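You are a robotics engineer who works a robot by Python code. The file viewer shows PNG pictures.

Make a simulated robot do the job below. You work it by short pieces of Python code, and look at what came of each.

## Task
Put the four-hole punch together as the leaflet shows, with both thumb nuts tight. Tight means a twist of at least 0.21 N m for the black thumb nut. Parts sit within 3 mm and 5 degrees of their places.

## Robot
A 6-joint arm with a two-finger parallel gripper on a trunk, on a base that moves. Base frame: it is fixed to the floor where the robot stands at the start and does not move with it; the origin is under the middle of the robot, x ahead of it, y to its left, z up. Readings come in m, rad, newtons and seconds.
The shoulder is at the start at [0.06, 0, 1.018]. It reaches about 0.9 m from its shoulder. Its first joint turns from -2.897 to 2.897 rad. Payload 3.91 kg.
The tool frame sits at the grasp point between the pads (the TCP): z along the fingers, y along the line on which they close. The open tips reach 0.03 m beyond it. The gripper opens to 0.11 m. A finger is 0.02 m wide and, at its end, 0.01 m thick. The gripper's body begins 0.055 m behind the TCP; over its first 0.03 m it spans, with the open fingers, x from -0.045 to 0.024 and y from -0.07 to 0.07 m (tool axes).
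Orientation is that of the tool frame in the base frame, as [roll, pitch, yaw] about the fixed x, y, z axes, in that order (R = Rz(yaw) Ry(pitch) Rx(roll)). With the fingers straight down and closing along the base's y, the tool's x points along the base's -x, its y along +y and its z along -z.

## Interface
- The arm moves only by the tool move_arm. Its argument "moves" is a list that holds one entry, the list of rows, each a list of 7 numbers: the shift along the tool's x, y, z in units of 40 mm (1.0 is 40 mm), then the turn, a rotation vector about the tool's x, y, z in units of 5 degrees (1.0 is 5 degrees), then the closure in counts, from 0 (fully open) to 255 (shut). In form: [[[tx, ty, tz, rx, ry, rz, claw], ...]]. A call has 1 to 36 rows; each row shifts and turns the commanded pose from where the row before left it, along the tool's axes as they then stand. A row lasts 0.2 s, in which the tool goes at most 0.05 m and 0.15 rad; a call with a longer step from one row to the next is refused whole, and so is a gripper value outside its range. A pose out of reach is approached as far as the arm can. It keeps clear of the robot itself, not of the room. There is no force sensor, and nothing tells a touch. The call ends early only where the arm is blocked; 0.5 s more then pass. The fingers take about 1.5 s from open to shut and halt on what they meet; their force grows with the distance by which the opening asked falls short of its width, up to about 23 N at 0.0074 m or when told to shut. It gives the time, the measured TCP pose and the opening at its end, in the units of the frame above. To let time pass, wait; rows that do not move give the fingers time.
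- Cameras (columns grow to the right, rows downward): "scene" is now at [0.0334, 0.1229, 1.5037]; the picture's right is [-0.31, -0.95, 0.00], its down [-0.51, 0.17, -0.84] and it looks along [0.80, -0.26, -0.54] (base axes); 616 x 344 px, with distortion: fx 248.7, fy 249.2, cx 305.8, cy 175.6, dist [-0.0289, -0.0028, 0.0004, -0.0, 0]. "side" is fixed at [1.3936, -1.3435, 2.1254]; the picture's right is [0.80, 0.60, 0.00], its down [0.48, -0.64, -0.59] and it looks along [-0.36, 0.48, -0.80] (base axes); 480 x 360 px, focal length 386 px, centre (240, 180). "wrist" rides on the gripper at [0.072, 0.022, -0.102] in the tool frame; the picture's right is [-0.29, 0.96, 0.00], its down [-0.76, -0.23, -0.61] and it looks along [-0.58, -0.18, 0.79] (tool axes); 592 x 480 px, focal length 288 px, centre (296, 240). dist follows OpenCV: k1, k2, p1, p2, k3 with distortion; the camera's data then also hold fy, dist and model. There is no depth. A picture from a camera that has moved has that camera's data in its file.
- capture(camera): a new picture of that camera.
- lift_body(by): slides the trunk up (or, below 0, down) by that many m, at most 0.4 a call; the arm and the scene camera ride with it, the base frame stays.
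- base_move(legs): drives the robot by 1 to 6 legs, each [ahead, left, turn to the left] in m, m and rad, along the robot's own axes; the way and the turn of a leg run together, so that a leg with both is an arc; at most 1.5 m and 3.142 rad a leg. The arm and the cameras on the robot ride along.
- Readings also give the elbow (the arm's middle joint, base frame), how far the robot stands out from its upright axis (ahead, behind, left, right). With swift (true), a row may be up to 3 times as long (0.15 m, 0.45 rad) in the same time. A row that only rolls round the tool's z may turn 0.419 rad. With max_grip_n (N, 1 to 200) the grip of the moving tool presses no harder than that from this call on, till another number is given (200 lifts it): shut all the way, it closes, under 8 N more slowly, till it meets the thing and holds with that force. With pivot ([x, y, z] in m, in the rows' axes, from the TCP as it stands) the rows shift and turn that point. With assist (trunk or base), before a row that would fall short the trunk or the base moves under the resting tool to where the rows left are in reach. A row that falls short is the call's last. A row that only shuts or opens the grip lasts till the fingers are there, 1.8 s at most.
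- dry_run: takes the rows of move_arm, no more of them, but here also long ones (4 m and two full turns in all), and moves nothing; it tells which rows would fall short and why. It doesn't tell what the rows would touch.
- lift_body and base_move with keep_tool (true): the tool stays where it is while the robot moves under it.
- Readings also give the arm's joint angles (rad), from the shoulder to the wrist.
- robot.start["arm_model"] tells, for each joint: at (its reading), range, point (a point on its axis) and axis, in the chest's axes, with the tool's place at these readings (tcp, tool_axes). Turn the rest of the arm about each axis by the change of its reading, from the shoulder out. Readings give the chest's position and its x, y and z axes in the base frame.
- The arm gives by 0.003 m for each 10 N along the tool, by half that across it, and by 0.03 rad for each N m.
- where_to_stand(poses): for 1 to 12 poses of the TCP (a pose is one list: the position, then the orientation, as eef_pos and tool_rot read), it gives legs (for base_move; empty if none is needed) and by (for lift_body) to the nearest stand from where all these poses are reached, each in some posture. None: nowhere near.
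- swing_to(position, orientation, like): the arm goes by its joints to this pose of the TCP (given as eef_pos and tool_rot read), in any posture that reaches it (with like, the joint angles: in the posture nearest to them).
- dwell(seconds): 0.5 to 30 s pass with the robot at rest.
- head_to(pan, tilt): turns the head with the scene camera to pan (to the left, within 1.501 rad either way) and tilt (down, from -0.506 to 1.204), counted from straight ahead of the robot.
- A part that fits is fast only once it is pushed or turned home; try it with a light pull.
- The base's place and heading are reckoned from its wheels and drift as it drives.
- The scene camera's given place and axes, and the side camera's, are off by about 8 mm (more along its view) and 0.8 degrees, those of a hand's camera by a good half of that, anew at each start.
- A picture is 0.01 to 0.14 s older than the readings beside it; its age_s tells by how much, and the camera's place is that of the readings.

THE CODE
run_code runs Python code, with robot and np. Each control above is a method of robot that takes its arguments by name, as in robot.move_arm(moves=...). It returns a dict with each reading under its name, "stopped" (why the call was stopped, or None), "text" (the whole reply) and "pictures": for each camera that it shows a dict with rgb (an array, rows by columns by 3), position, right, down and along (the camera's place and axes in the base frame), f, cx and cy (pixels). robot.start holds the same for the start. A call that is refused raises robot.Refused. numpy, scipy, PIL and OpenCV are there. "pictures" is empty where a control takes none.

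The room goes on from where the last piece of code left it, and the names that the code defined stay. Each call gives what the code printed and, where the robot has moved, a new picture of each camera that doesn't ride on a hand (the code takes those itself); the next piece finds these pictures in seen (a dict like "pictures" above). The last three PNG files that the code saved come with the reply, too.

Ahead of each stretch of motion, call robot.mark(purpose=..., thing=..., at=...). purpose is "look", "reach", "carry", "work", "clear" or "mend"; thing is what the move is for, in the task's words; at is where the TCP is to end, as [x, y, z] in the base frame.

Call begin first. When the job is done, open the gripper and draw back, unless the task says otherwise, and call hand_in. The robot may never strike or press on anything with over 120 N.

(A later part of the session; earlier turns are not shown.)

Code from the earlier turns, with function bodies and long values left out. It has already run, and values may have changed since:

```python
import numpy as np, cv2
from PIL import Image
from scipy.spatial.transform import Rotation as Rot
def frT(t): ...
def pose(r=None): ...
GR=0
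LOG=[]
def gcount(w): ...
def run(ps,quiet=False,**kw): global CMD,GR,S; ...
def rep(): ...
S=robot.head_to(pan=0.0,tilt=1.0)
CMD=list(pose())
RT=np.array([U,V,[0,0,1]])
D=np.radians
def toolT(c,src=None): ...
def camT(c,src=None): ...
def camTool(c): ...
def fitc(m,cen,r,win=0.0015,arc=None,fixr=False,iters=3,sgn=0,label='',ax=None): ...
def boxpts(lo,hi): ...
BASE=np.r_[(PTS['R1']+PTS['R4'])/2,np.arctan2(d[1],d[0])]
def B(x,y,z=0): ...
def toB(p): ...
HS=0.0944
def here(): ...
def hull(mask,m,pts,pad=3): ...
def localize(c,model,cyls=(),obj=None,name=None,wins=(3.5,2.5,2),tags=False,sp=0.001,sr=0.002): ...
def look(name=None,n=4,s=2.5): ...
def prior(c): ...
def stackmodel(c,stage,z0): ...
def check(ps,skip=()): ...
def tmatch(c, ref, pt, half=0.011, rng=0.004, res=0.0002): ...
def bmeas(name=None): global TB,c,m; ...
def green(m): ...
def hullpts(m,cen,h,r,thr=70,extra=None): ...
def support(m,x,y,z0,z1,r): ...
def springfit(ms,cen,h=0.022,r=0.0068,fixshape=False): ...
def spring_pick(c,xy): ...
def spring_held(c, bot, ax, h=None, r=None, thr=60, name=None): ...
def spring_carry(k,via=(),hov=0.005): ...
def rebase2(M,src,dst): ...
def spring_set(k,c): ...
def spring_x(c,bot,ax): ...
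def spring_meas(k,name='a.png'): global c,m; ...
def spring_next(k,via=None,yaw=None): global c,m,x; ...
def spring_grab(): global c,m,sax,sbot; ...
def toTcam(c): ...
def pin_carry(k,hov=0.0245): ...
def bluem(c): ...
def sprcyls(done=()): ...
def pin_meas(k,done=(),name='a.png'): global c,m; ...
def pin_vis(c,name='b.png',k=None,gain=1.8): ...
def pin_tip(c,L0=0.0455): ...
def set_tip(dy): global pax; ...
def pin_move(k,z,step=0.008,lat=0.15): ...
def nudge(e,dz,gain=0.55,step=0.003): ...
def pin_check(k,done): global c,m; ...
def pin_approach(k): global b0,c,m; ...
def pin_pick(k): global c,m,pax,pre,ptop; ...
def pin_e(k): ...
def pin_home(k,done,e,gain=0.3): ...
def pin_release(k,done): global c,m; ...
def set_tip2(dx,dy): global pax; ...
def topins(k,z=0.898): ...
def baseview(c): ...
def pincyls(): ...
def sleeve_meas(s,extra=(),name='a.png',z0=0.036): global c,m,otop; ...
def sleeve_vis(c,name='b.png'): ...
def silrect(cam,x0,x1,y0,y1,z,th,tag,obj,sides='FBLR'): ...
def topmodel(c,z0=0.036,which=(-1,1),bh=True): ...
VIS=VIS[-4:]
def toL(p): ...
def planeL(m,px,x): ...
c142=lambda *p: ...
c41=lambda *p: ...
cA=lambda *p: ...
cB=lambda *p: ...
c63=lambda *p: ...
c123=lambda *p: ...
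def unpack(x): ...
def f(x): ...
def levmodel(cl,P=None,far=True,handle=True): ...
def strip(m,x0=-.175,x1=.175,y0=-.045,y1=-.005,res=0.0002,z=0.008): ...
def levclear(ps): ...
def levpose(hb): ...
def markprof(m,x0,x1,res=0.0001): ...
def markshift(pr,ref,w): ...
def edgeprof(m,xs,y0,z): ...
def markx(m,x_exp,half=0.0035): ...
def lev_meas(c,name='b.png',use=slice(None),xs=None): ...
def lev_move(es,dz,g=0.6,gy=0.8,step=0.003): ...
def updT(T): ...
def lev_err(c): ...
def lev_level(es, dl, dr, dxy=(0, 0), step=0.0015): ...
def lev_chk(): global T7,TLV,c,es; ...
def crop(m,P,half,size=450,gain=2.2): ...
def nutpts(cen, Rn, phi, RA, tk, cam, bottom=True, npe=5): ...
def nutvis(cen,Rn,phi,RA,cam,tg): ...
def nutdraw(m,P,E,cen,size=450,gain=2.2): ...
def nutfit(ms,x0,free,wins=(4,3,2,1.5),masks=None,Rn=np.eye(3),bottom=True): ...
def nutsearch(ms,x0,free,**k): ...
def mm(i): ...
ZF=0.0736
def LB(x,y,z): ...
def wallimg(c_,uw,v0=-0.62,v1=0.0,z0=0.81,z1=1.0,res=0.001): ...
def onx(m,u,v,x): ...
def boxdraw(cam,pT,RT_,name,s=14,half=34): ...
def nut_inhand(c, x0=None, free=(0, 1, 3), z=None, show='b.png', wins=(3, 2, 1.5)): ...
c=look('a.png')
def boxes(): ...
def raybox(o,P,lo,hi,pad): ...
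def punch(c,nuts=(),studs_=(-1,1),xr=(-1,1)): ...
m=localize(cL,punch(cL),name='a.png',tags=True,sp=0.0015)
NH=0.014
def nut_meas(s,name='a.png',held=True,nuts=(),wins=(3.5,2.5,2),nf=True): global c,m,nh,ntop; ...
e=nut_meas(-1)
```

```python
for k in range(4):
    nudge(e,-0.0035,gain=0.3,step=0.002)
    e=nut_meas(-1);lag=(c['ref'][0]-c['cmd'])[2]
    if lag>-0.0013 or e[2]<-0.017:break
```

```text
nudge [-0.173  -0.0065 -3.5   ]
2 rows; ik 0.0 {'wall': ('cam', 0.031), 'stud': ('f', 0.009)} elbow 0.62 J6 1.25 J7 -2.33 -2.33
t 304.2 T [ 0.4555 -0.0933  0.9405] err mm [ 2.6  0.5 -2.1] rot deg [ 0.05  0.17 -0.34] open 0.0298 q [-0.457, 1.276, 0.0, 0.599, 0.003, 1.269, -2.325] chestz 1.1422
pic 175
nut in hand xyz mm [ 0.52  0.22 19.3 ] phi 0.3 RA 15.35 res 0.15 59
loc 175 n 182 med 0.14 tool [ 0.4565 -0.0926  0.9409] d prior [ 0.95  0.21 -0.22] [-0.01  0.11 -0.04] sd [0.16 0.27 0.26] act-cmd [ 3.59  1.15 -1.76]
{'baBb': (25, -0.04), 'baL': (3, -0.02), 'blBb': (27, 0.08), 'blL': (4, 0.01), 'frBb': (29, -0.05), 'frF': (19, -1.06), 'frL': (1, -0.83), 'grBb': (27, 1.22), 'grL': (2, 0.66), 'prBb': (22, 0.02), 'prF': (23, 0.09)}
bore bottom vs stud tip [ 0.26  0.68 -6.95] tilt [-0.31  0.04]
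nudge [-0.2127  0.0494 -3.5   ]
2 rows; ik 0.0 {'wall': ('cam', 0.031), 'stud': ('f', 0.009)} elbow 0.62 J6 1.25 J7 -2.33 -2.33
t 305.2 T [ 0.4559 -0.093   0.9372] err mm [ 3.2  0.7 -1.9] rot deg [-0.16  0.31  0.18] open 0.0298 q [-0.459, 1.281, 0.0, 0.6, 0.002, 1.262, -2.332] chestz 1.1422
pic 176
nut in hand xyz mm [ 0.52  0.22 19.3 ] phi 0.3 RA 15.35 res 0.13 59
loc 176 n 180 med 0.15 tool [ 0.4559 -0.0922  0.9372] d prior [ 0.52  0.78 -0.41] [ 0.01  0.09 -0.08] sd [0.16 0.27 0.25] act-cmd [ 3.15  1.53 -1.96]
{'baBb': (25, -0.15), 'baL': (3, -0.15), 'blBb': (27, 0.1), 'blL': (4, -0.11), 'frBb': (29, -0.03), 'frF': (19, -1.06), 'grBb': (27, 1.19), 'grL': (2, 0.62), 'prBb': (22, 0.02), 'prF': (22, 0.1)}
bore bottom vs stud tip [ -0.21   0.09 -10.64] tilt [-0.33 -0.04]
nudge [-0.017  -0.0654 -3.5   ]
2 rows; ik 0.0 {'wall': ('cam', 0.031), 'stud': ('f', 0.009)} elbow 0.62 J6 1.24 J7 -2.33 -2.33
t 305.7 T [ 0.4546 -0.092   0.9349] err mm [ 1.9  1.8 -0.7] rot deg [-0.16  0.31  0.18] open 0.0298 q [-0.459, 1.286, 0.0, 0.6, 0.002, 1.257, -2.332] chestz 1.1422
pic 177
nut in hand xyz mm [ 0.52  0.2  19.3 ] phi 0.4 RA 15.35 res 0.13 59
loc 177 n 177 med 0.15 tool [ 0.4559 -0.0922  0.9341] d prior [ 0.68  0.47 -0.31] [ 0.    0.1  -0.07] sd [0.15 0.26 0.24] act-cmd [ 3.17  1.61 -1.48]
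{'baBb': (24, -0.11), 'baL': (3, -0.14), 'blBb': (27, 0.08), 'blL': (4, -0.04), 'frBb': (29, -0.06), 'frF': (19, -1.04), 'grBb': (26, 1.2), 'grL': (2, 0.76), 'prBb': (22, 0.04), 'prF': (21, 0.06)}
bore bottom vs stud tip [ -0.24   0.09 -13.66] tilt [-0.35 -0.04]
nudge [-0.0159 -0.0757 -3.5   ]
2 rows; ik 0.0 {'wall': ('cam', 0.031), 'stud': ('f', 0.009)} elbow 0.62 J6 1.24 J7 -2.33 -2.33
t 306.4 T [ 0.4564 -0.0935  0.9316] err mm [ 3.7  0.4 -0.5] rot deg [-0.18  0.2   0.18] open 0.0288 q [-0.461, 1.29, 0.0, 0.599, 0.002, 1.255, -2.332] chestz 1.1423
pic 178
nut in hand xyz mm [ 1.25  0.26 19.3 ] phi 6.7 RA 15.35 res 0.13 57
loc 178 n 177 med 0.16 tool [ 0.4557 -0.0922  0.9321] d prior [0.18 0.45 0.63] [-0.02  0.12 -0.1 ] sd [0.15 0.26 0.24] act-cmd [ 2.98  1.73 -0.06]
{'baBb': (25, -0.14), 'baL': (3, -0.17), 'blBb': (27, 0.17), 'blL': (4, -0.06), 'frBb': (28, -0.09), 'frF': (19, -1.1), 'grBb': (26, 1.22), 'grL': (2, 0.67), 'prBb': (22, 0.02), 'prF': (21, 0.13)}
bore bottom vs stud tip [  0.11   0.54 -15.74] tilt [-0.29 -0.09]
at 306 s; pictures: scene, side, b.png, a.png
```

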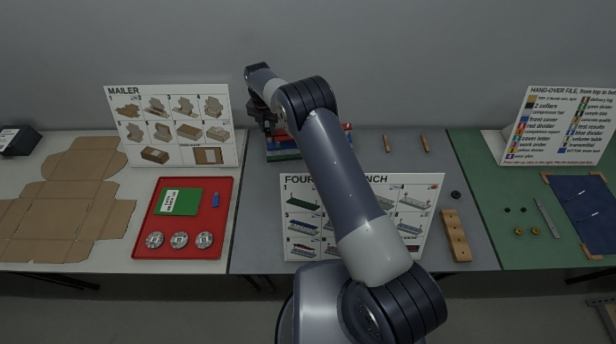

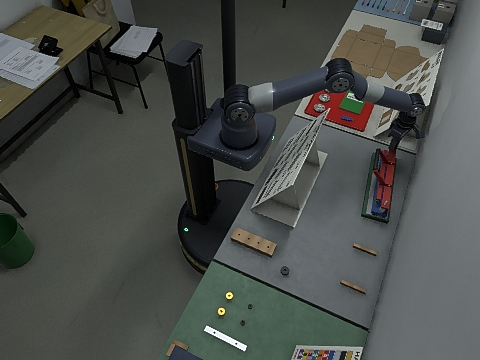

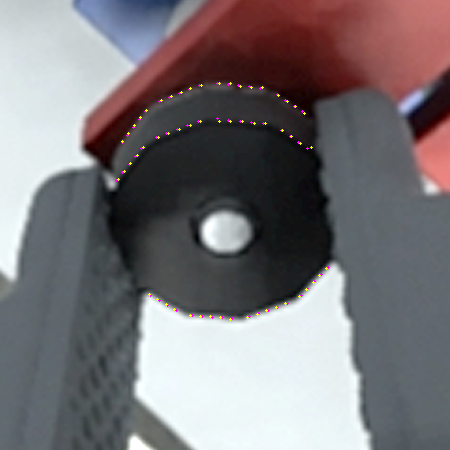

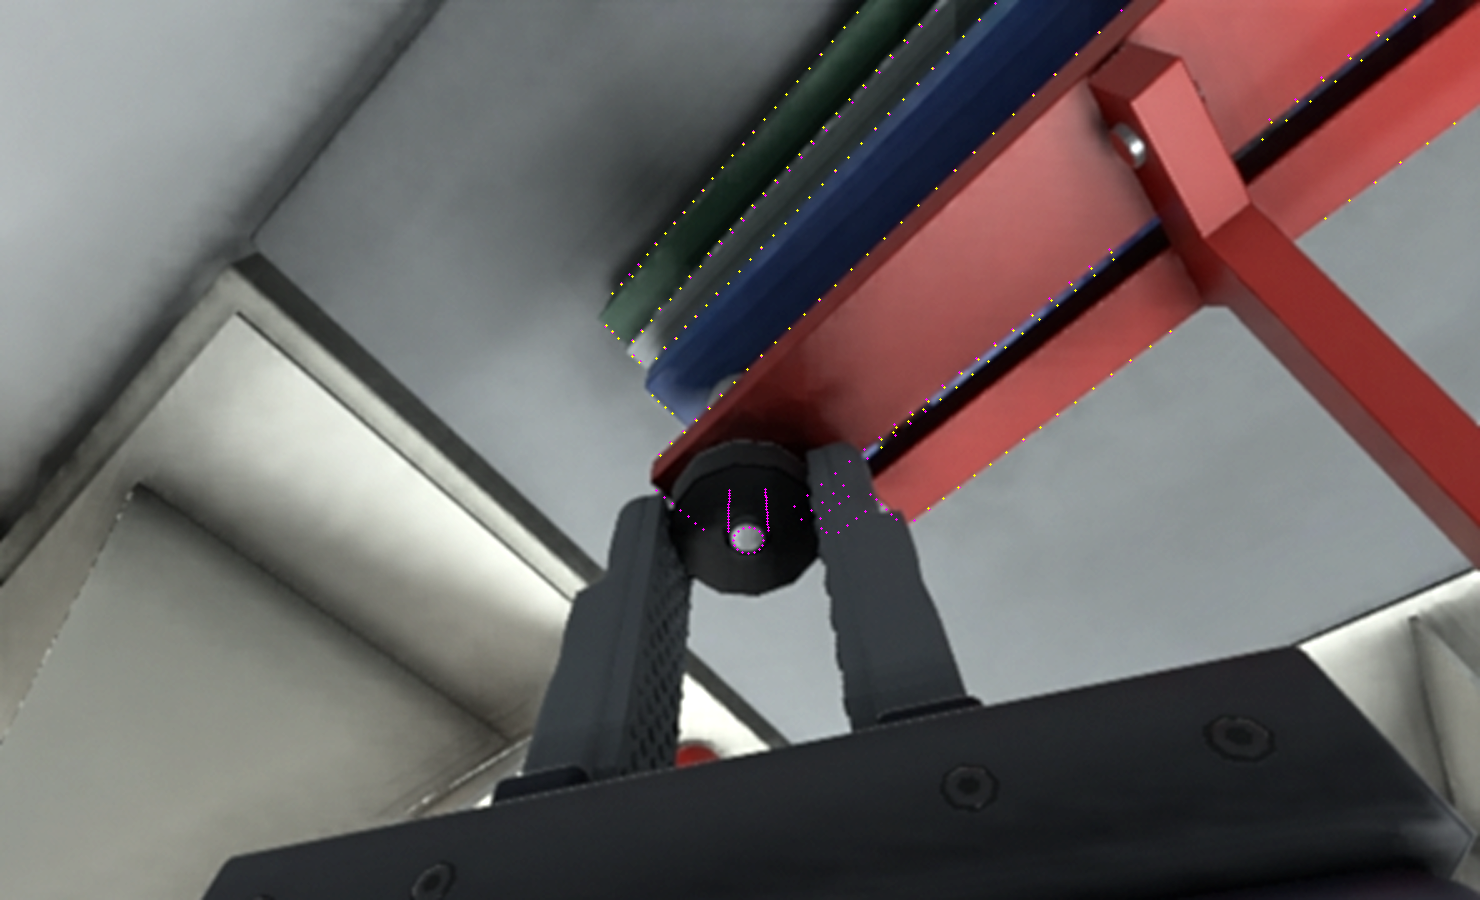

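```python
def fingermask(c,pad=0.0008):
    mask=np.zeros((480,592),np.uint8);mt=camTool(c);h=c['opening']/2+pad
    for s in(1,-1):hull(mask,mt,boxpts((-.01,s*h,-.055),(.01,s*(h+.0105),.03)),1)
    return mask
def nut_on(c,s,ztop,phi=None,show='b.png'):
    global VIS
    m=camT(c);tp,rt,_,res=fitc(m,B(s*.15,.025,HS),.0031,win=0.0012,sgn=-1,label='tip');VIS=[]
    x0=[tp[0],tp[1],BASE[2]+ztop,0 if phi is None else phi,0.01535,0.0101];kw=dict(masks=[fingermask(c)],wins=(3,2,1.5))
    r=nutsearch([m],x0,[2,3],**kw) if phi is None else nutfit([m],x0,[2,3],**kw)
    r2=nutfit([m],r[0],[0,1,3],**kw)
    p,R=toolT(c);t=R.T@(r[0][:3]-p);yaw=np.degrees(np.arctan2(-R[1,0],-R[0,0]))
    ph=np.degrees(r[0][3])
    print('tip dev',((toB(tp)-[s*.15,.025,HS])*1e3).round(2)[:2],'r',round(rt*1e3,2),'| nut top z %.2f gap %.2f'%((r[0][2]-BASE[2])*1e3,(r[0][2]-BASE[2]-NH-ZF)*1e3),'phi %.1f'%(ph%30),'vs tool %.1f'%((ph-yaw+15)%30-15),'in tool',(t*1e3).round(2),'side',((r2[0]-r[0])[:2]*1e3).round(2),'res',round(r[1],2))
    if show:Image.fromarray(np.hstack([r[3][0],crop(m,r[0][:3],60,450,2.2)])).save(show)
    return r[0],t
nx,tt=nut_on(c,-1,0.0925)
print(S['text'])
```

```text
tip dev [0.17 0.61] r 3.18 | nut top z 92.75 gap 5.15 phi 16.8 vs tool 6.7 in tool [ 1.27  0.32 19.21] side [0.02 0.03] res 0.1
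time_s: 306.4
eef_pos: [1.2479, -0.0853, 0.9316]
tool_rot: [3.138, 0.003, -0.151]
opening: 0.0288
joint angles: [-0.461, 1.29, 0.0, 0.599, 0.002, 1.255, -2.332]
elbow: [0.9993, -0.2766, 1.2704]
joints allow a turn about the tool's z of: [5.236, -0.698]
trunk travel left (down, up): [-0.582, 0.008]
robot x, y, heading: [0.6731, -0.4968, 0.195]
stands out: [0.73, 0.296, 0.351, 0.296]
chest position: [0.6736, -0.4956, 1.1423]
chest axes: [[0.9804, 0.1971, -0.0009], [-0.1971, 0.9804, -0.0009], [0.0007, 0.0011, 1.0]]
head pan, tilt: [0.002, 1.0]
at 306 s; pictures: b.png
```

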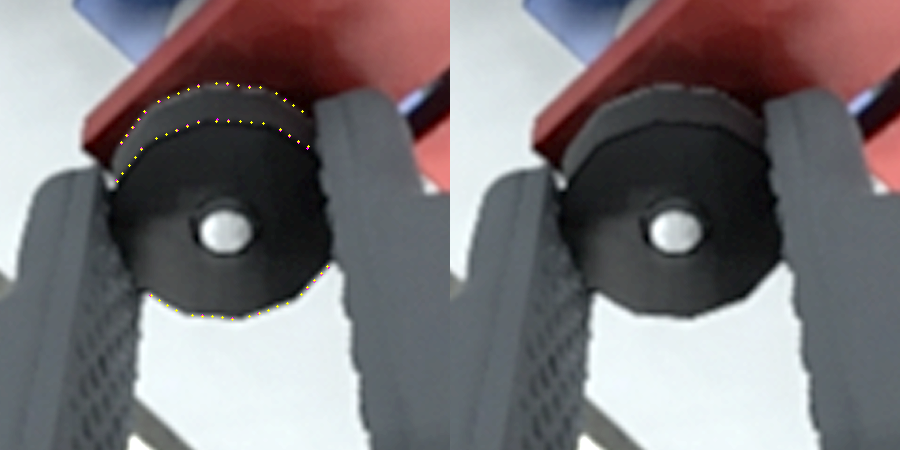

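```python
def cyaw():
    R=RT@CMD[1];return np.degrees(np.arctan2(-R[1,0],-R[0,0]))
def turn(dyaw,dz=0.,piv=(0,0),rstep=0.14,dxy=(0,0),g=255.,ease=True,**kw):
    n=max(1,int(np.ceil(abs(D(dyaw))/rstep)));w=np.ones(n+1 if(ease and n>2) else n)
    if ease and n>2:w[0]=w[-1]=0.5
    R0=RT@CMD[1];p0=here();pv=p0+R0@np.array([piv[0],piv[1],0]);ps=[]
    for t in np.cumsum(w)/w.sum():
        Rz_=Rot.from_euler('z',D(dyaw)*t).as_matrix();p=pv+Rz_@(p0-pv)+t*np.array([dxy[0],dxy[1],dz])
        ps.append((frT(p),RT.T@Rz_@R0,float(g)))
    mg,e_=check(ps,('stud',))
    if mg<0.008 or e_>1e-3:raise RuntimeError('clearance')
    run(ps,**kw)
def nut_look(s,zt,name='a.png'):
    global c,m,nx,tt
    c=look();c['ref']=prior(c)
    m=localize(c,punch(c,nuts=[(s,zt-0.012,zt)],studs_=()),name=name,tags=False)
    nx,tt=nut_on(c,s,zt);return nx[2]-BASE[2]
robot.mark(purpose='work',thing='black thumb nut',at=[float(x) for x in frT(B(-.15,.025,ZF+NH+0.0193))])
turn(-90,dz=0.0,piv=(0.0009,0.0002))
zt=nut_look(-1,0.0922)
```

```text
13 rows; ik 0.0 {'wall': ('cam', 0.035), 'handle': ('body', 0.046)} elbow 0.61 J6 1.24 J7 -2.26 -0.76
t 309.4 T [ 0.457  -0.0932  0.9313] err mm [ 3.   0.4 -0.8] rot deg [-0.03 -0.2   0.11] open 0.0288 q [-0.461, 1.288, 0.0, 0.602, -0.002, 1.248, -0.759] chestz 1.1421
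pic 179
loc 179 n 142 med 0.23 tool [ 0.4569 -0.0918  0.932 ] d prior [0.38 1.1  1.03] [-0.11  0.18  0.07] sd [0.15 0.22 0.29] act-cmd [ 2.97  1.84 -0.17]
tip dev [-0.06  0.35] r 3.14 | nut top z 92.25 gap 4.65 phi 16.8 vs tool 6.7 in tool [ 1.05  0.21 19.6 ] side [-0.02 -0.  ] res 0.1
at 309 s; pictures: scene, side, a.png, b.png
```

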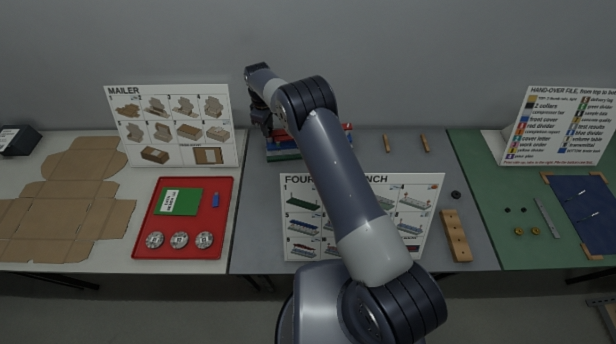

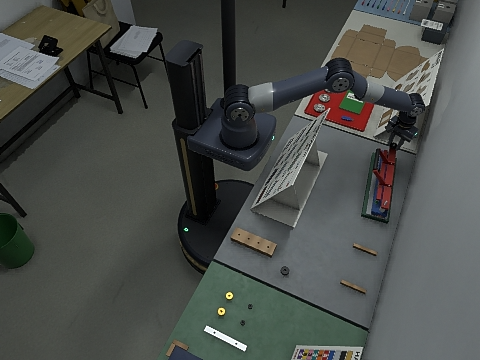

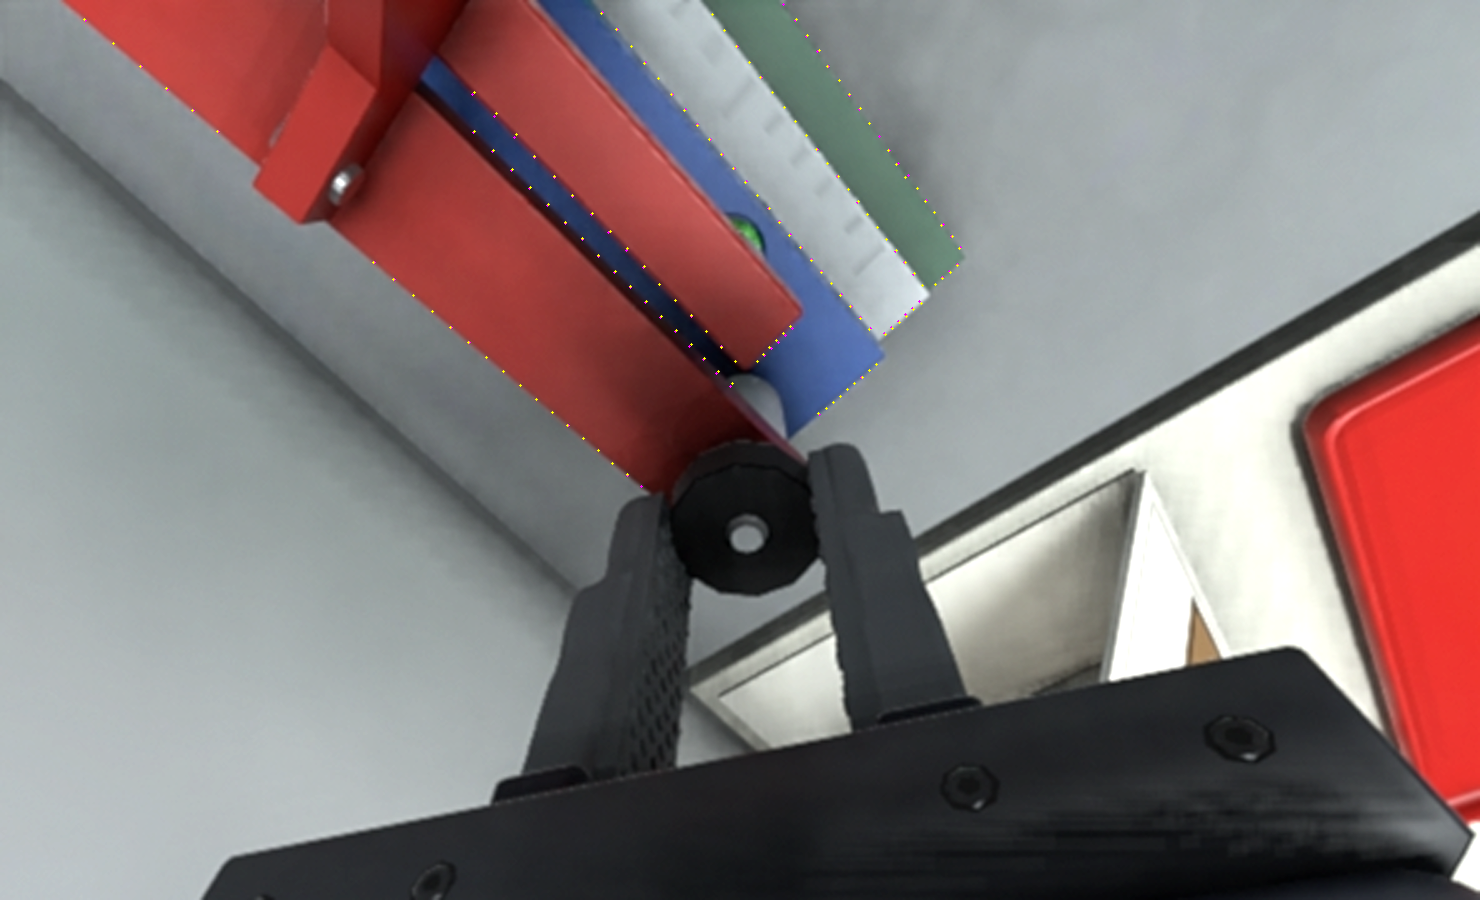

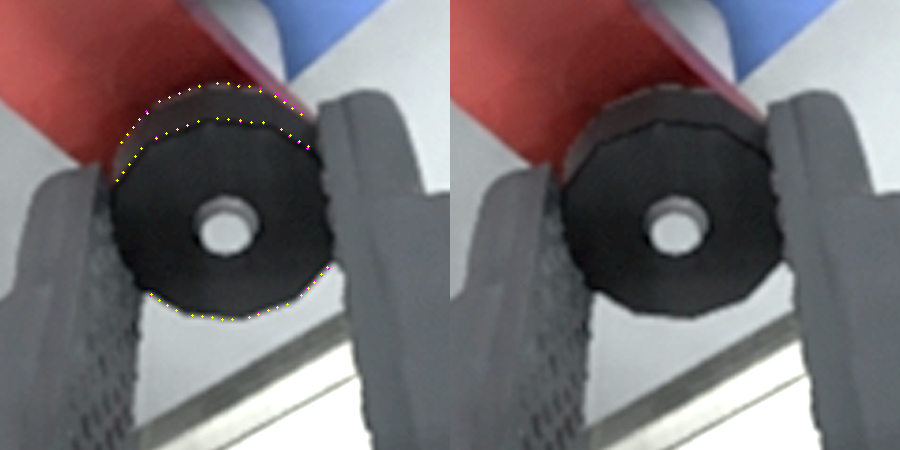

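```python
def rollrows(dyaw,g,rstep=0.36,ease=True):
    n=max(1,int(np.ceil(abs(D(dyaw))/rstep)));w=np.ones(n+1 if(ease and n>1) else n)
    if ease and n>1:w[0]=w[-1]=0.5
    return [[0,0,0,0,0,float(-dyaw*x/w.sum()/5),float(g)] for x in w]
def send(rows,piv=None,quiet=False,**kw):
    global S,CMD,GR
    p,R=CMD[0].copy(),CMD[1].copy();pv=np.zeros(3) if piv is None else np.array([piv[0],piv[1],0.]);ps=[]
    for r_ in rows:
        q=p+R@pv+R@np.array(r_[:3])*0.04;R=R@Rot.from_rotvec(np.array(r_[3:6])*np.radians(5)).as_matrix();p=q-R@pv;ps.append((p,R,r_[6]))
    mg,e_=check(ps,('stud',))
    if mg<0.008 or e_>1e-3:raise RuntimeError('clearance')
    if piv is not None:kw['pivot']=[float(x) for x in pv]
    S=robot.move_arm(moves=[rows],**kw);CMD=[p,R];GR=rows[-1][6];a,b=pose();LOG.append((S['time_s'],CMD[0],CMD[1],a,b,S['opening']))
    if S['stopped']:print('STOPPED',S['text']);CMD=[a,b];raise RuntimeError('stopped')
    if not quiet:rep()
print(cyaw())
send(rollrows(-137-cyaw(),255,rstep=0.3),piv=(0.001,0.0002))
zt=nut_look(-1,0.0915)
```

```text
70.0
14 rows; ik 0.0 {'mailer': ('cam', 0.025), 'wall': ('cam', 0.022), 'handle': ('body', 0.045)} elbow 0.61 J6 1.24 J7 -0.62 2.85
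t 312.6 T [ 0.4558 -0.0928  0.932 ] err mm [ 3.2  2.2 -0.1] rot deg [-0.1   0.25 -0.26] open 0.0288 q [-0.459, 1.29, 0.0, 0.602, 0.002, 1.251, 2.857] chestz 1.1422
pic 180
loc 180 n 352 med 0.25 tool [ 0.4555 -0.0932  0.9308] d prior [ 0.25  0.46 -0.46] [-0.01  0.06  0.17] sd [0.24 0.2  0.49] act-cmd [ 2.92  1.79 -1.37]
tip dev [-0.2   0.66] r 3.11 | nut top z 91.82 gap 4.22 phi 19.6 vs tool 6.7 in tool [ 1.41  0.36 18.82] side [ 0.03 -0.04] res 0.11
at 313 s; pictures: scene, side, a.png, b.png
```

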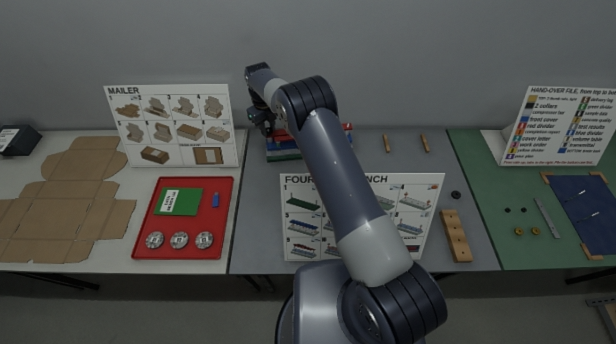

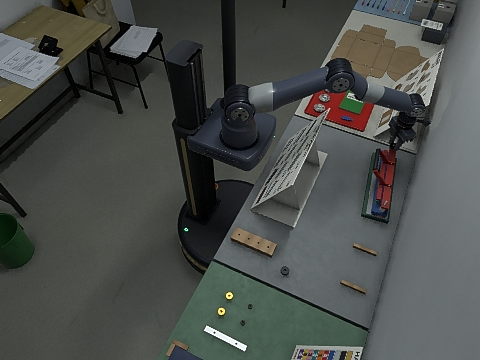

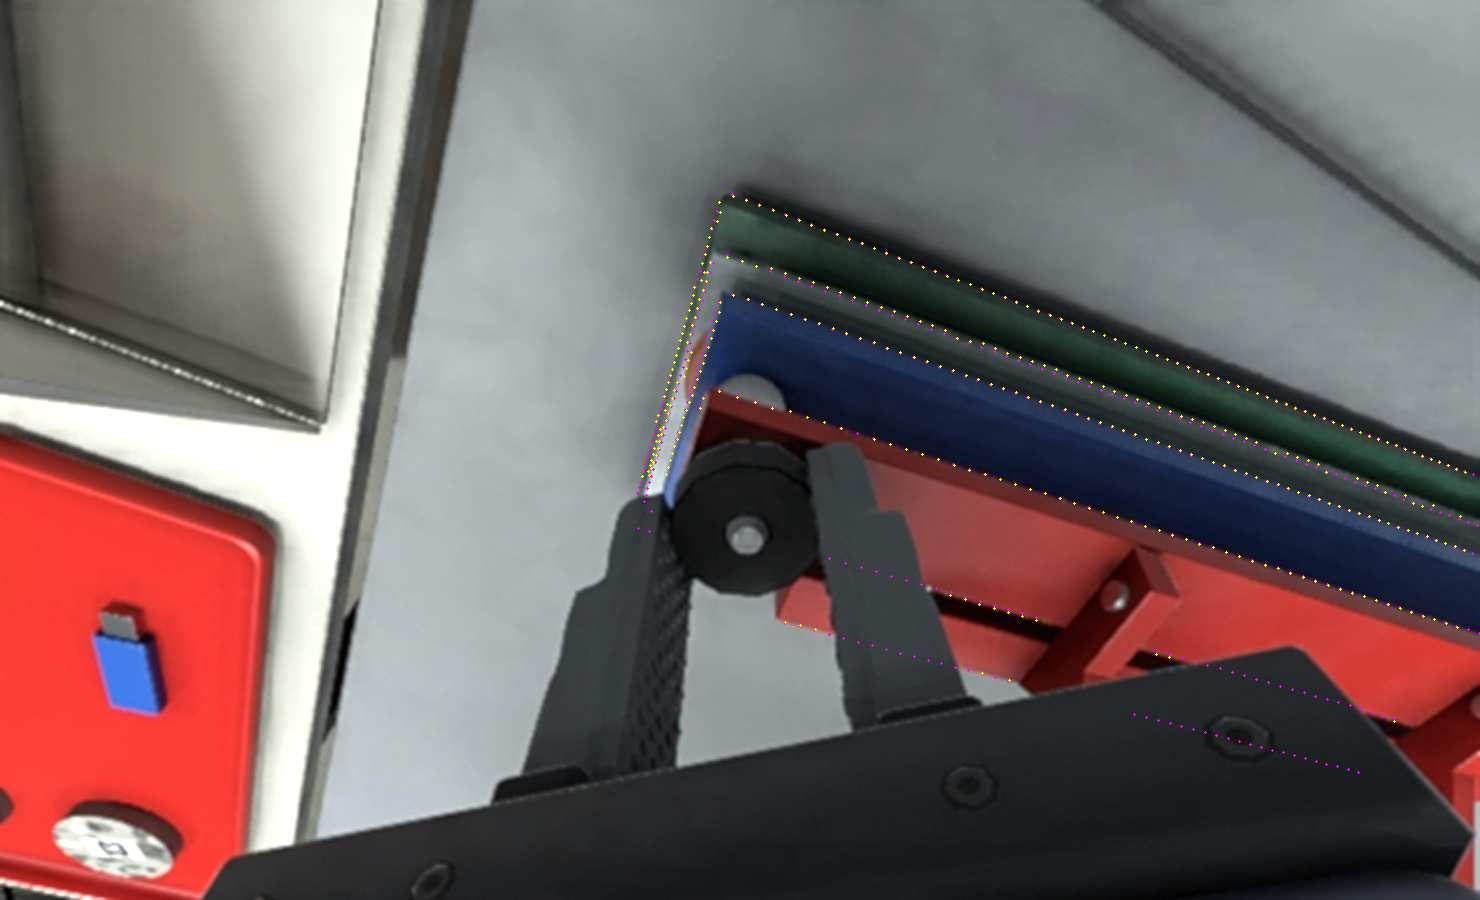

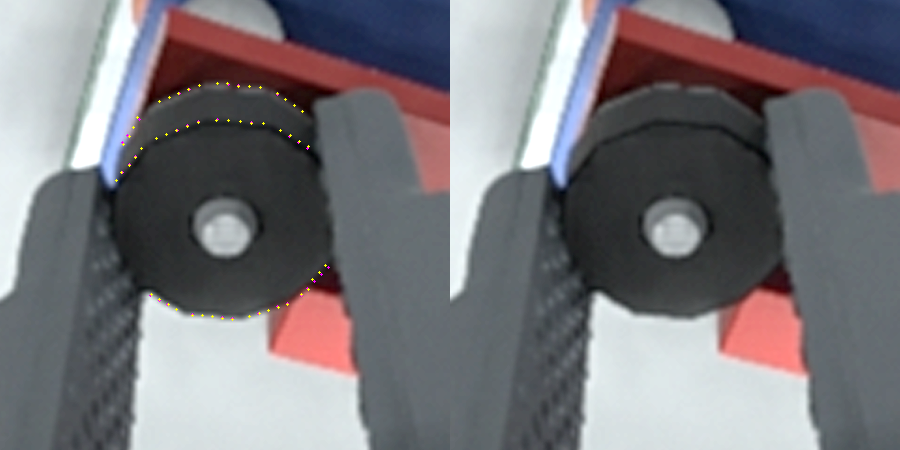

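```python
g40=gcount(0.040)
def backrows(dyaw,dT,g,rstep=0.40):
    # ease-in row carries the small shift dT (table axes); the rest only roll
    a=np.sign(dyaw)*8.0;R0=RT@CMD[1];d=R0.T@np.array(dT)/0.04
    n=int(np.ceil(abs(D(dyaw-2*a))/rstep))
    return [[*map(float,d),0,0,float(-a/5),float(g)]]+[[0,0,0,0,0,float(-(dyaw-2*a)/n/5),float(g)] for _ in range(n)]+[[0,0,0,0,0,float(-a/5),float(g)]]
ph=np.degrees(nx[3])%30;ys=ph+150
dT=RT@CMD[1]@np.array([0.0011,0.00025,0])
rows=[[0,0,0,0,0,0,g40]]+backrows(ys-cyaw(),dT,g40)
send(rows)
zt=nut_look(-1,0.0918)
```

```text
16 rows; ik 0.0 {'mailer': ('cam', 0.027), 'wall': ('cam', 0.022), 'handle': ('body', 0.047)} elbow 0.62 J6 1.23 J7 -2.5 2.86
t 316.4 T [ 0.4556 -0.0927  0.9313] err mm [ 2.   1.7 -0.8] rot deg [-0.21  0.17 -0.12] open 0.0399 q [-0.461, 1.295, 0.0, 0.593, 0.0, 1.258, -2.494] chestz 1.1422
pic 181
loc 181 n 189 med 0.26 tool [ 0.4562 -0.0923  0.9307] d prior [ 0.04  0.59 -0.1 ] [-0.05  0.19 -0.09] sd [0.16 0.25 0.25] act-cmd [ 2.6   2.19 -1.38]
tip dev [0.04 0.63] r 3.09 | nut top z 91.74 gap 4.14 phi 19.2 vs tool -0.1 in tool [ 0.75  0.34 18.89] side [ 0.01 -0.01] res 0.12
at 316 s; pictures: scene, side, a.png, b.png
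```

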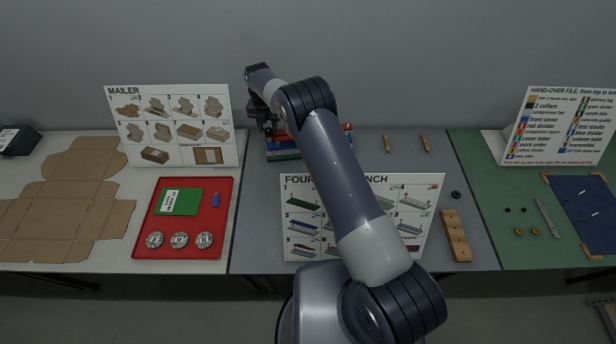

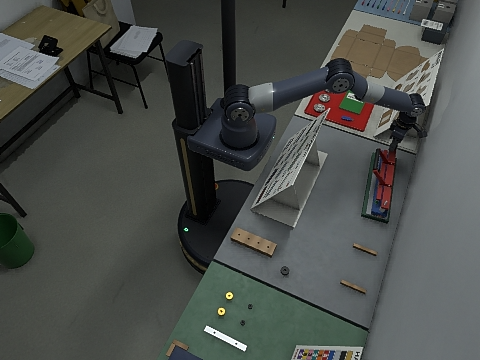

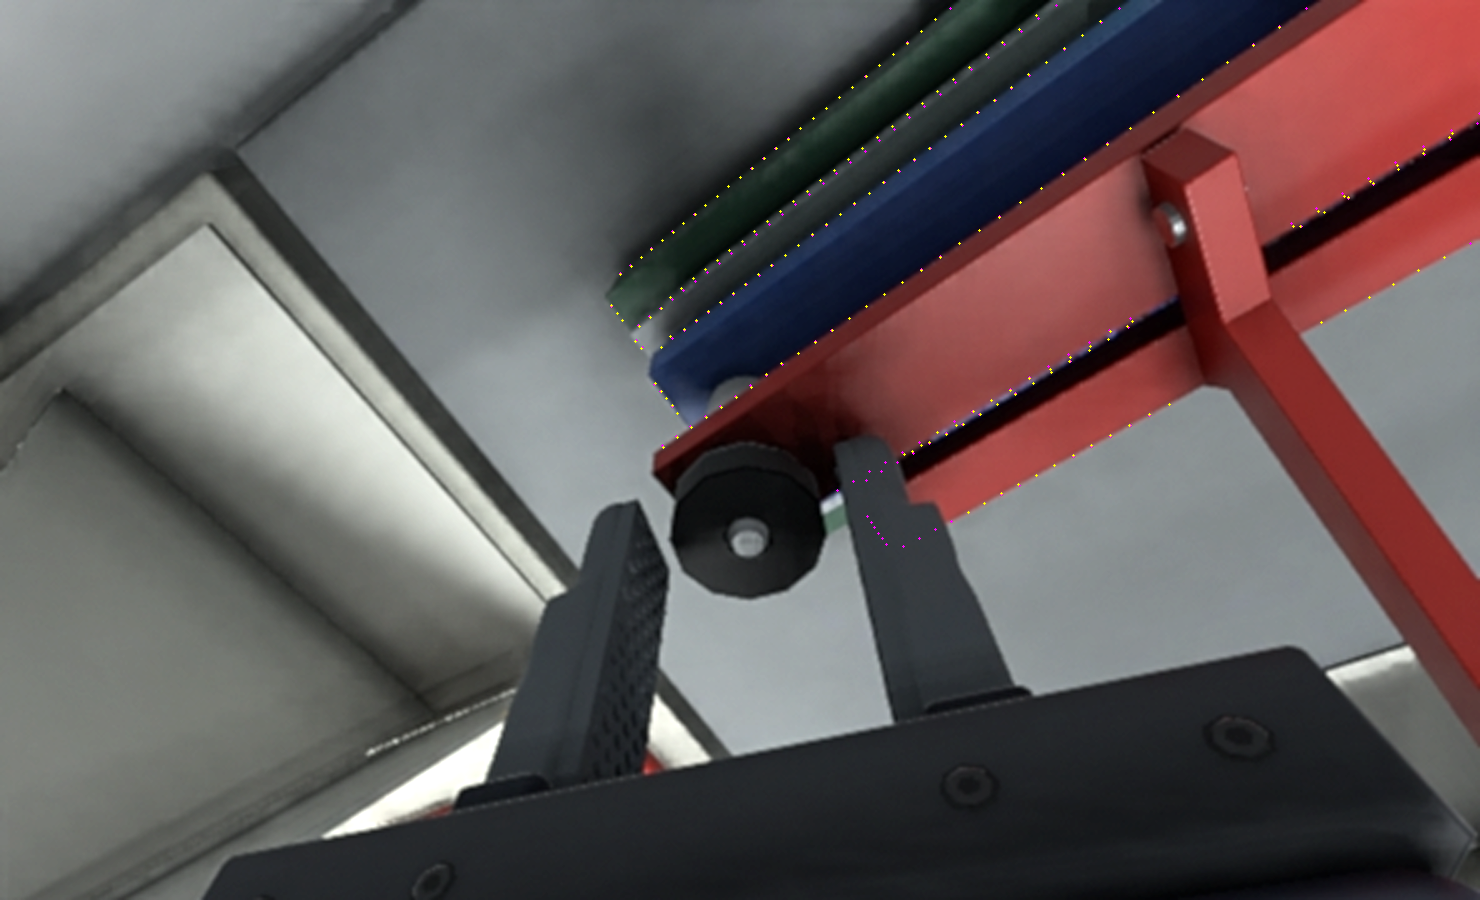

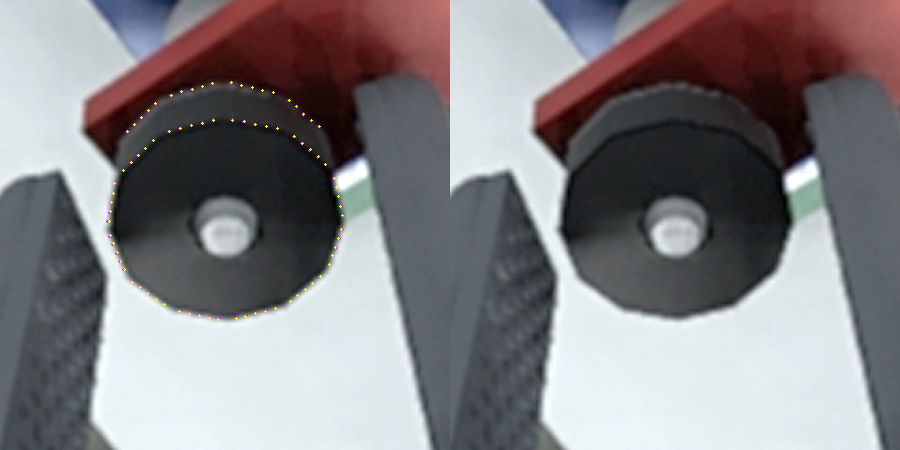

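```python
def fwdrows(dyaw,dz,rstep=0.36):
    a=np.sign(dyaw)*8.0;n=int(np.ceil(abs(D(dyaw-2*a))/rstep))
    e_=[0,0,float(dz/2/0.04),0,0,float(-a/5),255.]
    return [e_]+[[0,0,0,0,0,float(-(dyaw-2*a)/n/5),255.] for _ in range(n)]+[list(e_)]
send([[0,0,0,0,0,0,255.]]+fwdrows(-137-cyaw(),0.0008),piv=(0.0005,0.0001),max_grip_n=12)
zt=nut_look(-1,0.0907)
```

```text
18 rows; ik 0.0 {'mailer': ('cam', 0.026), 'wall': ('cam', 0.021), 'handle': ('body', 0.045)} elbow 0.61 J6 1.24 J7 -2.5 2.85
t 321.1 T [ 0.4555 -0.0932  0.9292] err mm [ 1.9  1.7 -2.1] rot deg [-0.13  0.12 -0.14] open 0.0302 q [-0.459, 1.293, 0.0, 0.6, 0.0, 1.248, 2.857] chestz 1.1422
pic 182
loc 182 n 341 med 0.26 tool [ 0.4558 -0.093   0.9287] d prior [-0.13  0.43 -0.78] [-0.02  0.06  0.  ] sd [0.25 0.21 0.5 ] act-cmd [ 2.19  1.92 -2.59]
tip dev [-0.16  0.59] r 3.08 | nut top z 90.65 gap 3.05 phi 11.8 vs tool -1.0 in tool [ 0.93  0.31 17.98] side [ 0.03 -0.04] res 0.11
at 321 s; pictures: scene, side, a.png, b.png
```

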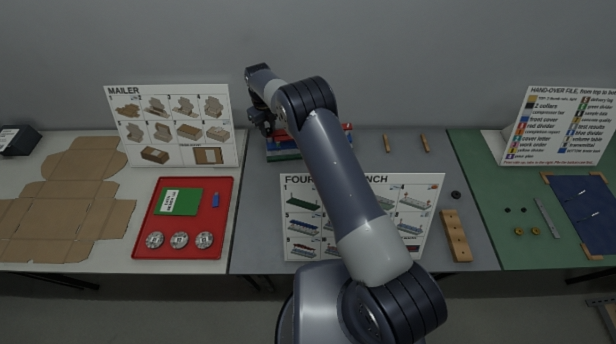

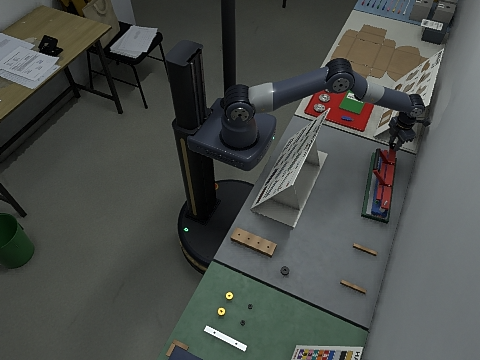

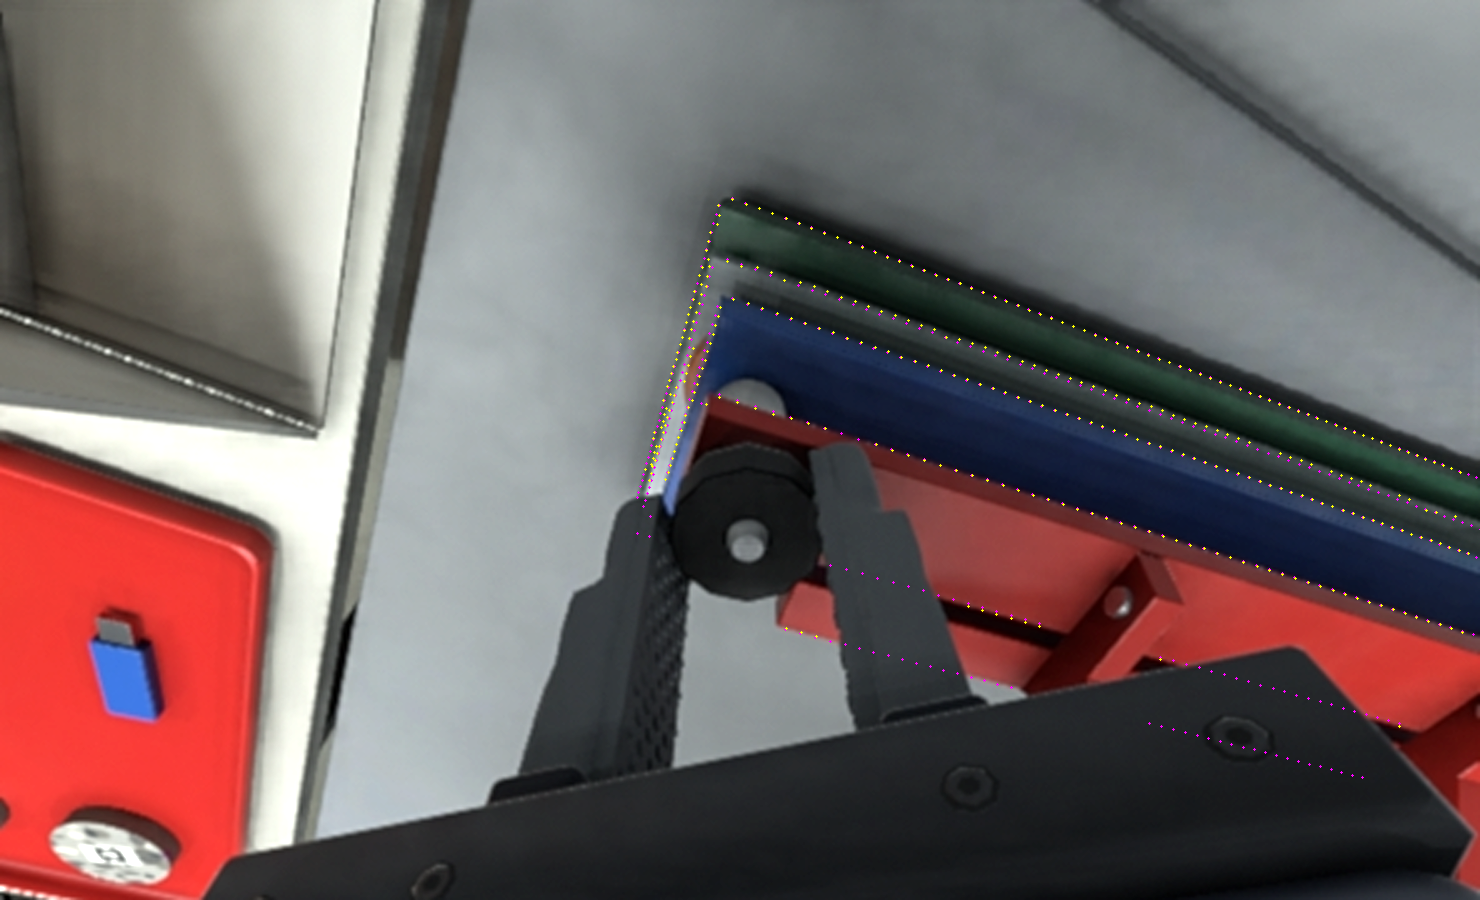

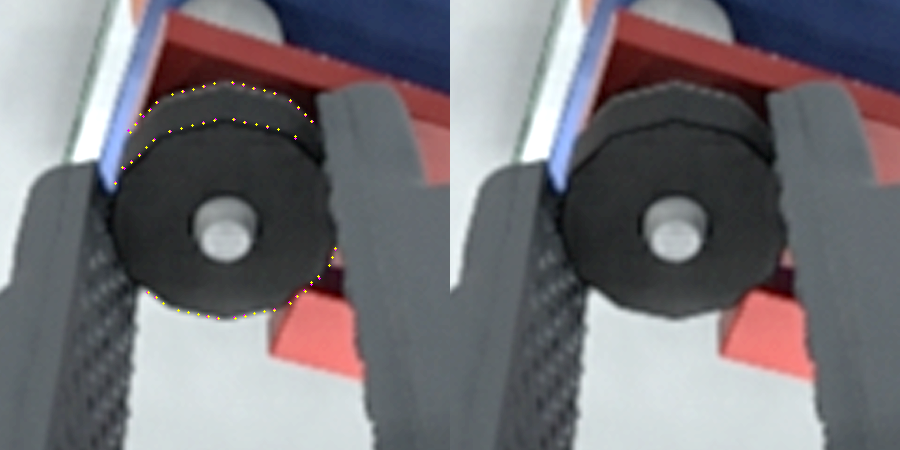

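```python
def cycle(s,ymax,yend,zt,dz=0.0008,up_=0.0005,force=12,piv=(0.0005,0.0001),dxy=(0,0),rstep=0.36):
    ph=np.degrees(nx[3])%30;ys=ph+30*np.floor((ymax-ph)/30)
    send([[0,0,0,0,0,0,g40]]+backrows(ys-cyaw(),[dxy[0],dxy[1],up_],g40),piv=piv,quiet=True)
    send([[0,0,0,0,0,0,255.]]+fwdrows(yend-ys,dz,rstep),piv=piv,max_grip_n=force)
    print('stroke',round(ys-yend,1));return nut_look(s,zt-0.00125*(ys-yend)/360)
zt=cycle(-1,171,-137,zt)
if zt-NH-ZF>0.0016 and S['opening']<0.0306:zt=cycle(-1,171,-137,zt)
```

```text
16 rows; ik 0.0 {'mailer': ('cam', 0.028), 'wall': ('cam', 0.021), 'handle': ('body', 0.046)} elbow 0.62 J6 1.24 J7 -2.36 2.85
17 rows; ik 0.0 {'mailer': ('cam', 0.026), 'wall': ('cam', 0.021), 'handle': ('body', 0.045)} elbow 0.61 J6 1.24 J7 -2.36 2.85
t 329.3 T [ 0.4565 -0.0928  0.9291] err mm [ 2.9  2.1 -1.9] rot deg [-0.12  0.13 -0.37] open 0.0317 q [-0.459, 1.295, 0.0, 0.599, 0.0, 1.248, 2.859] chestz 1.1422
stroke 298.8
pic 183
loc 183 n 338 med 0.23 tool [ 0.4557 -0.0931  0.9284] d prior [-0.29  0.07 -0.92] [-0.02  0.05  0.16] sd [0.22 0.21 0.43] act-cmd [ 2.12  1.77 -2.61]
tip dev [0.07 0.26] r 3.07 | nut top z 89.47 gap 1.87 phi 13.1 vs tool 0.3 in tool [ 0.69  0.23 18.83] side [0.02 0.01] res 0.16
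at 329 s; pictures: scene, side, a.png, b.png
```

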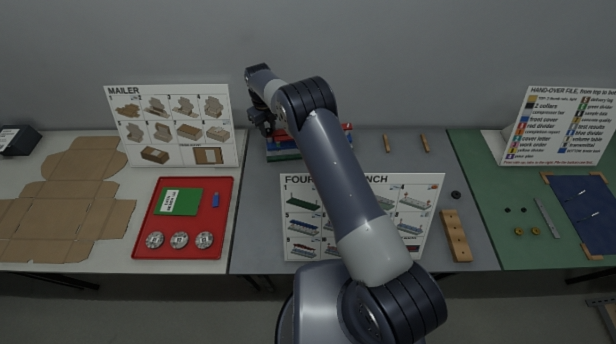

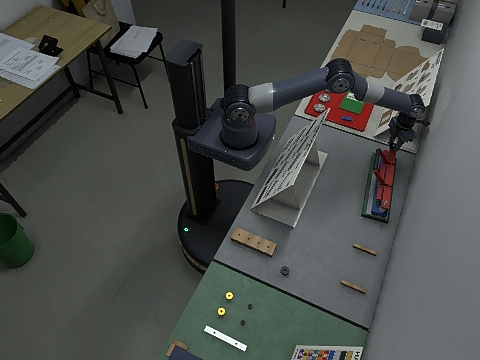

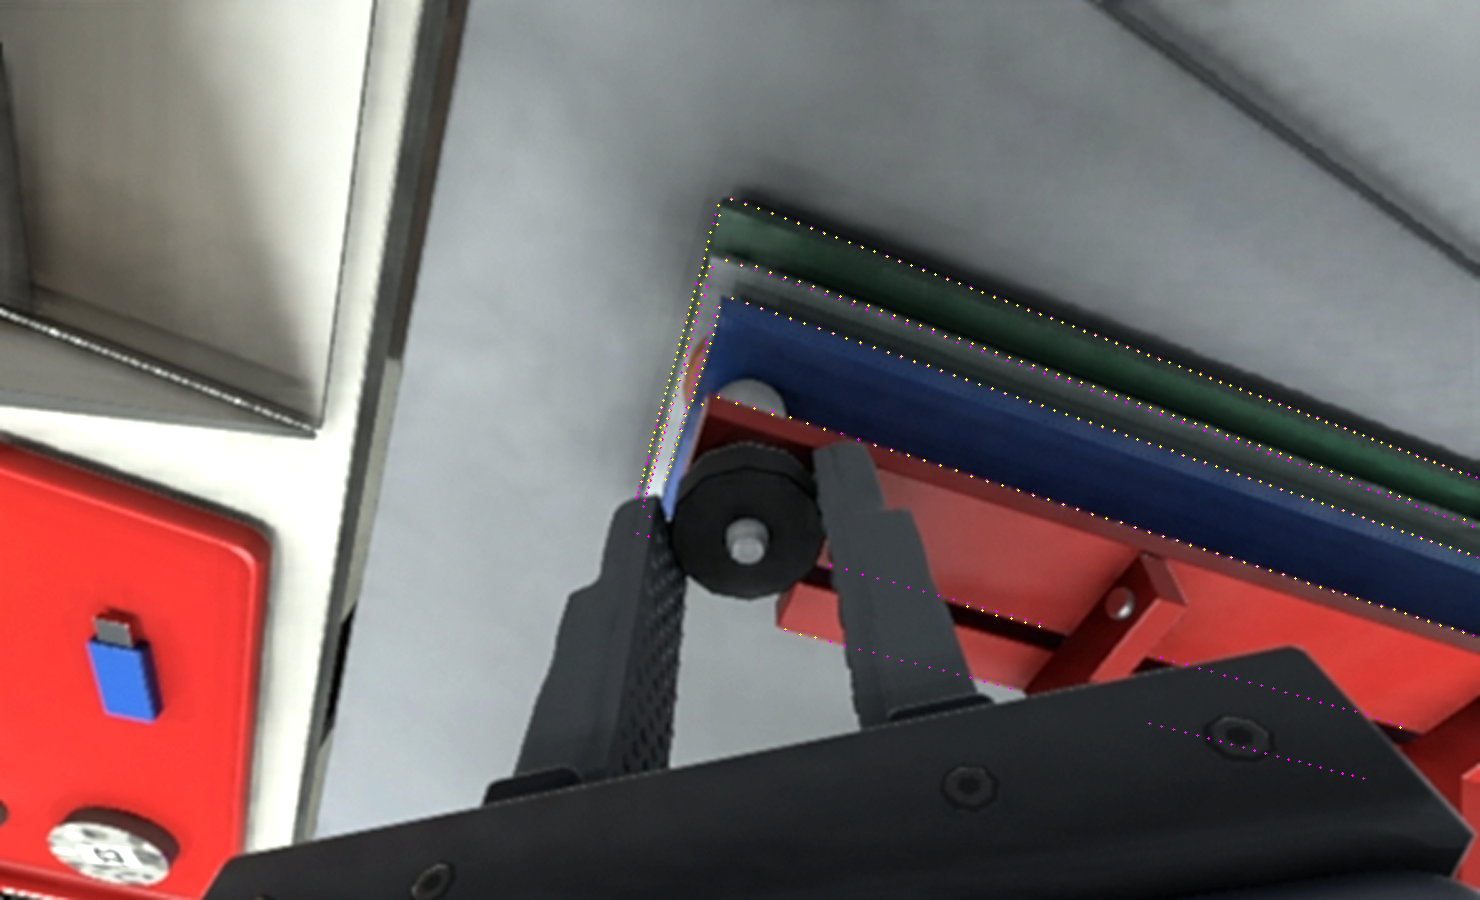

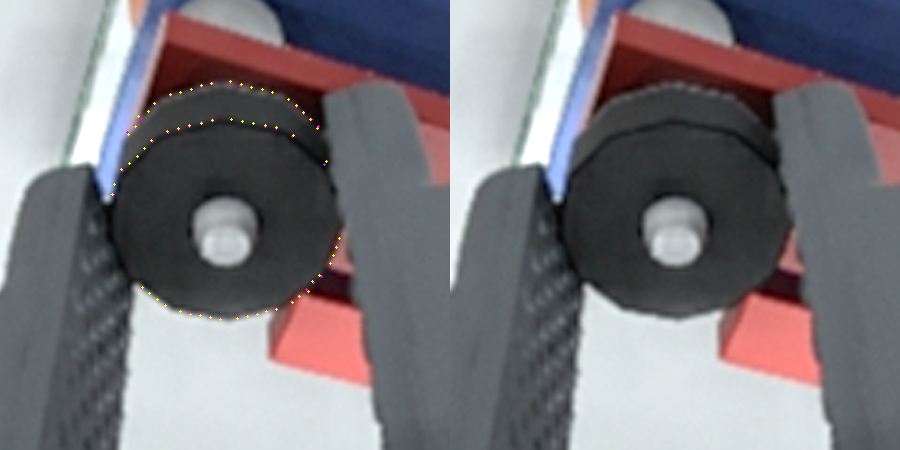

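```python
zt=cycle(-1,171,-137,zt,rstep=0.33)
```

```text
16 rows; ik 0.0 {'mailer': ('cam', 0.028), 'wall': ('cam', 0.021), 'handle': ('body', 0.046)} elbow 0.62 J6 1.24 J7 -2.38 2.85
19 rows; ik 0.0 {'mailer': ('cam', 0.025), 'wall': ('cam', 0.021), 'handle': ('body', 0.046)} elbow 0.61 J6 1.24 J7 -2.38 2.85
t 338.3 T [ 0.4551 -0.0945  0.929 ] err mm [ 1.5  0.4 -1.7] rot deg [-0.12  0.13 -0.2 ] open 0.0291 q [-0.459, 1.293, 0.0, 0.604, 0.0, 1.246, 2.857] chestz 1.1422
stroke 300.1
pic 184
loc 184 n 344 med 0.23 tool [ 0.4553 -0.0933  0.9283] d prior [-0.24  0.58 -0.6 ] [-0.04  0.03  0.01] sd [0.22 0.2  0.45] act-cmd [ 1.75  1.6  -2.39]
tip dev [-0.05  0.37] r 3.09 | nut top z 88.49 gap 0.89 phi 20.6 vs tool 7.8 in tool [ 1.25  0.32 19.72] side [0.01 0.01] res 0.15
at 338 s; pictures: scene, side, a.png, b.png
```

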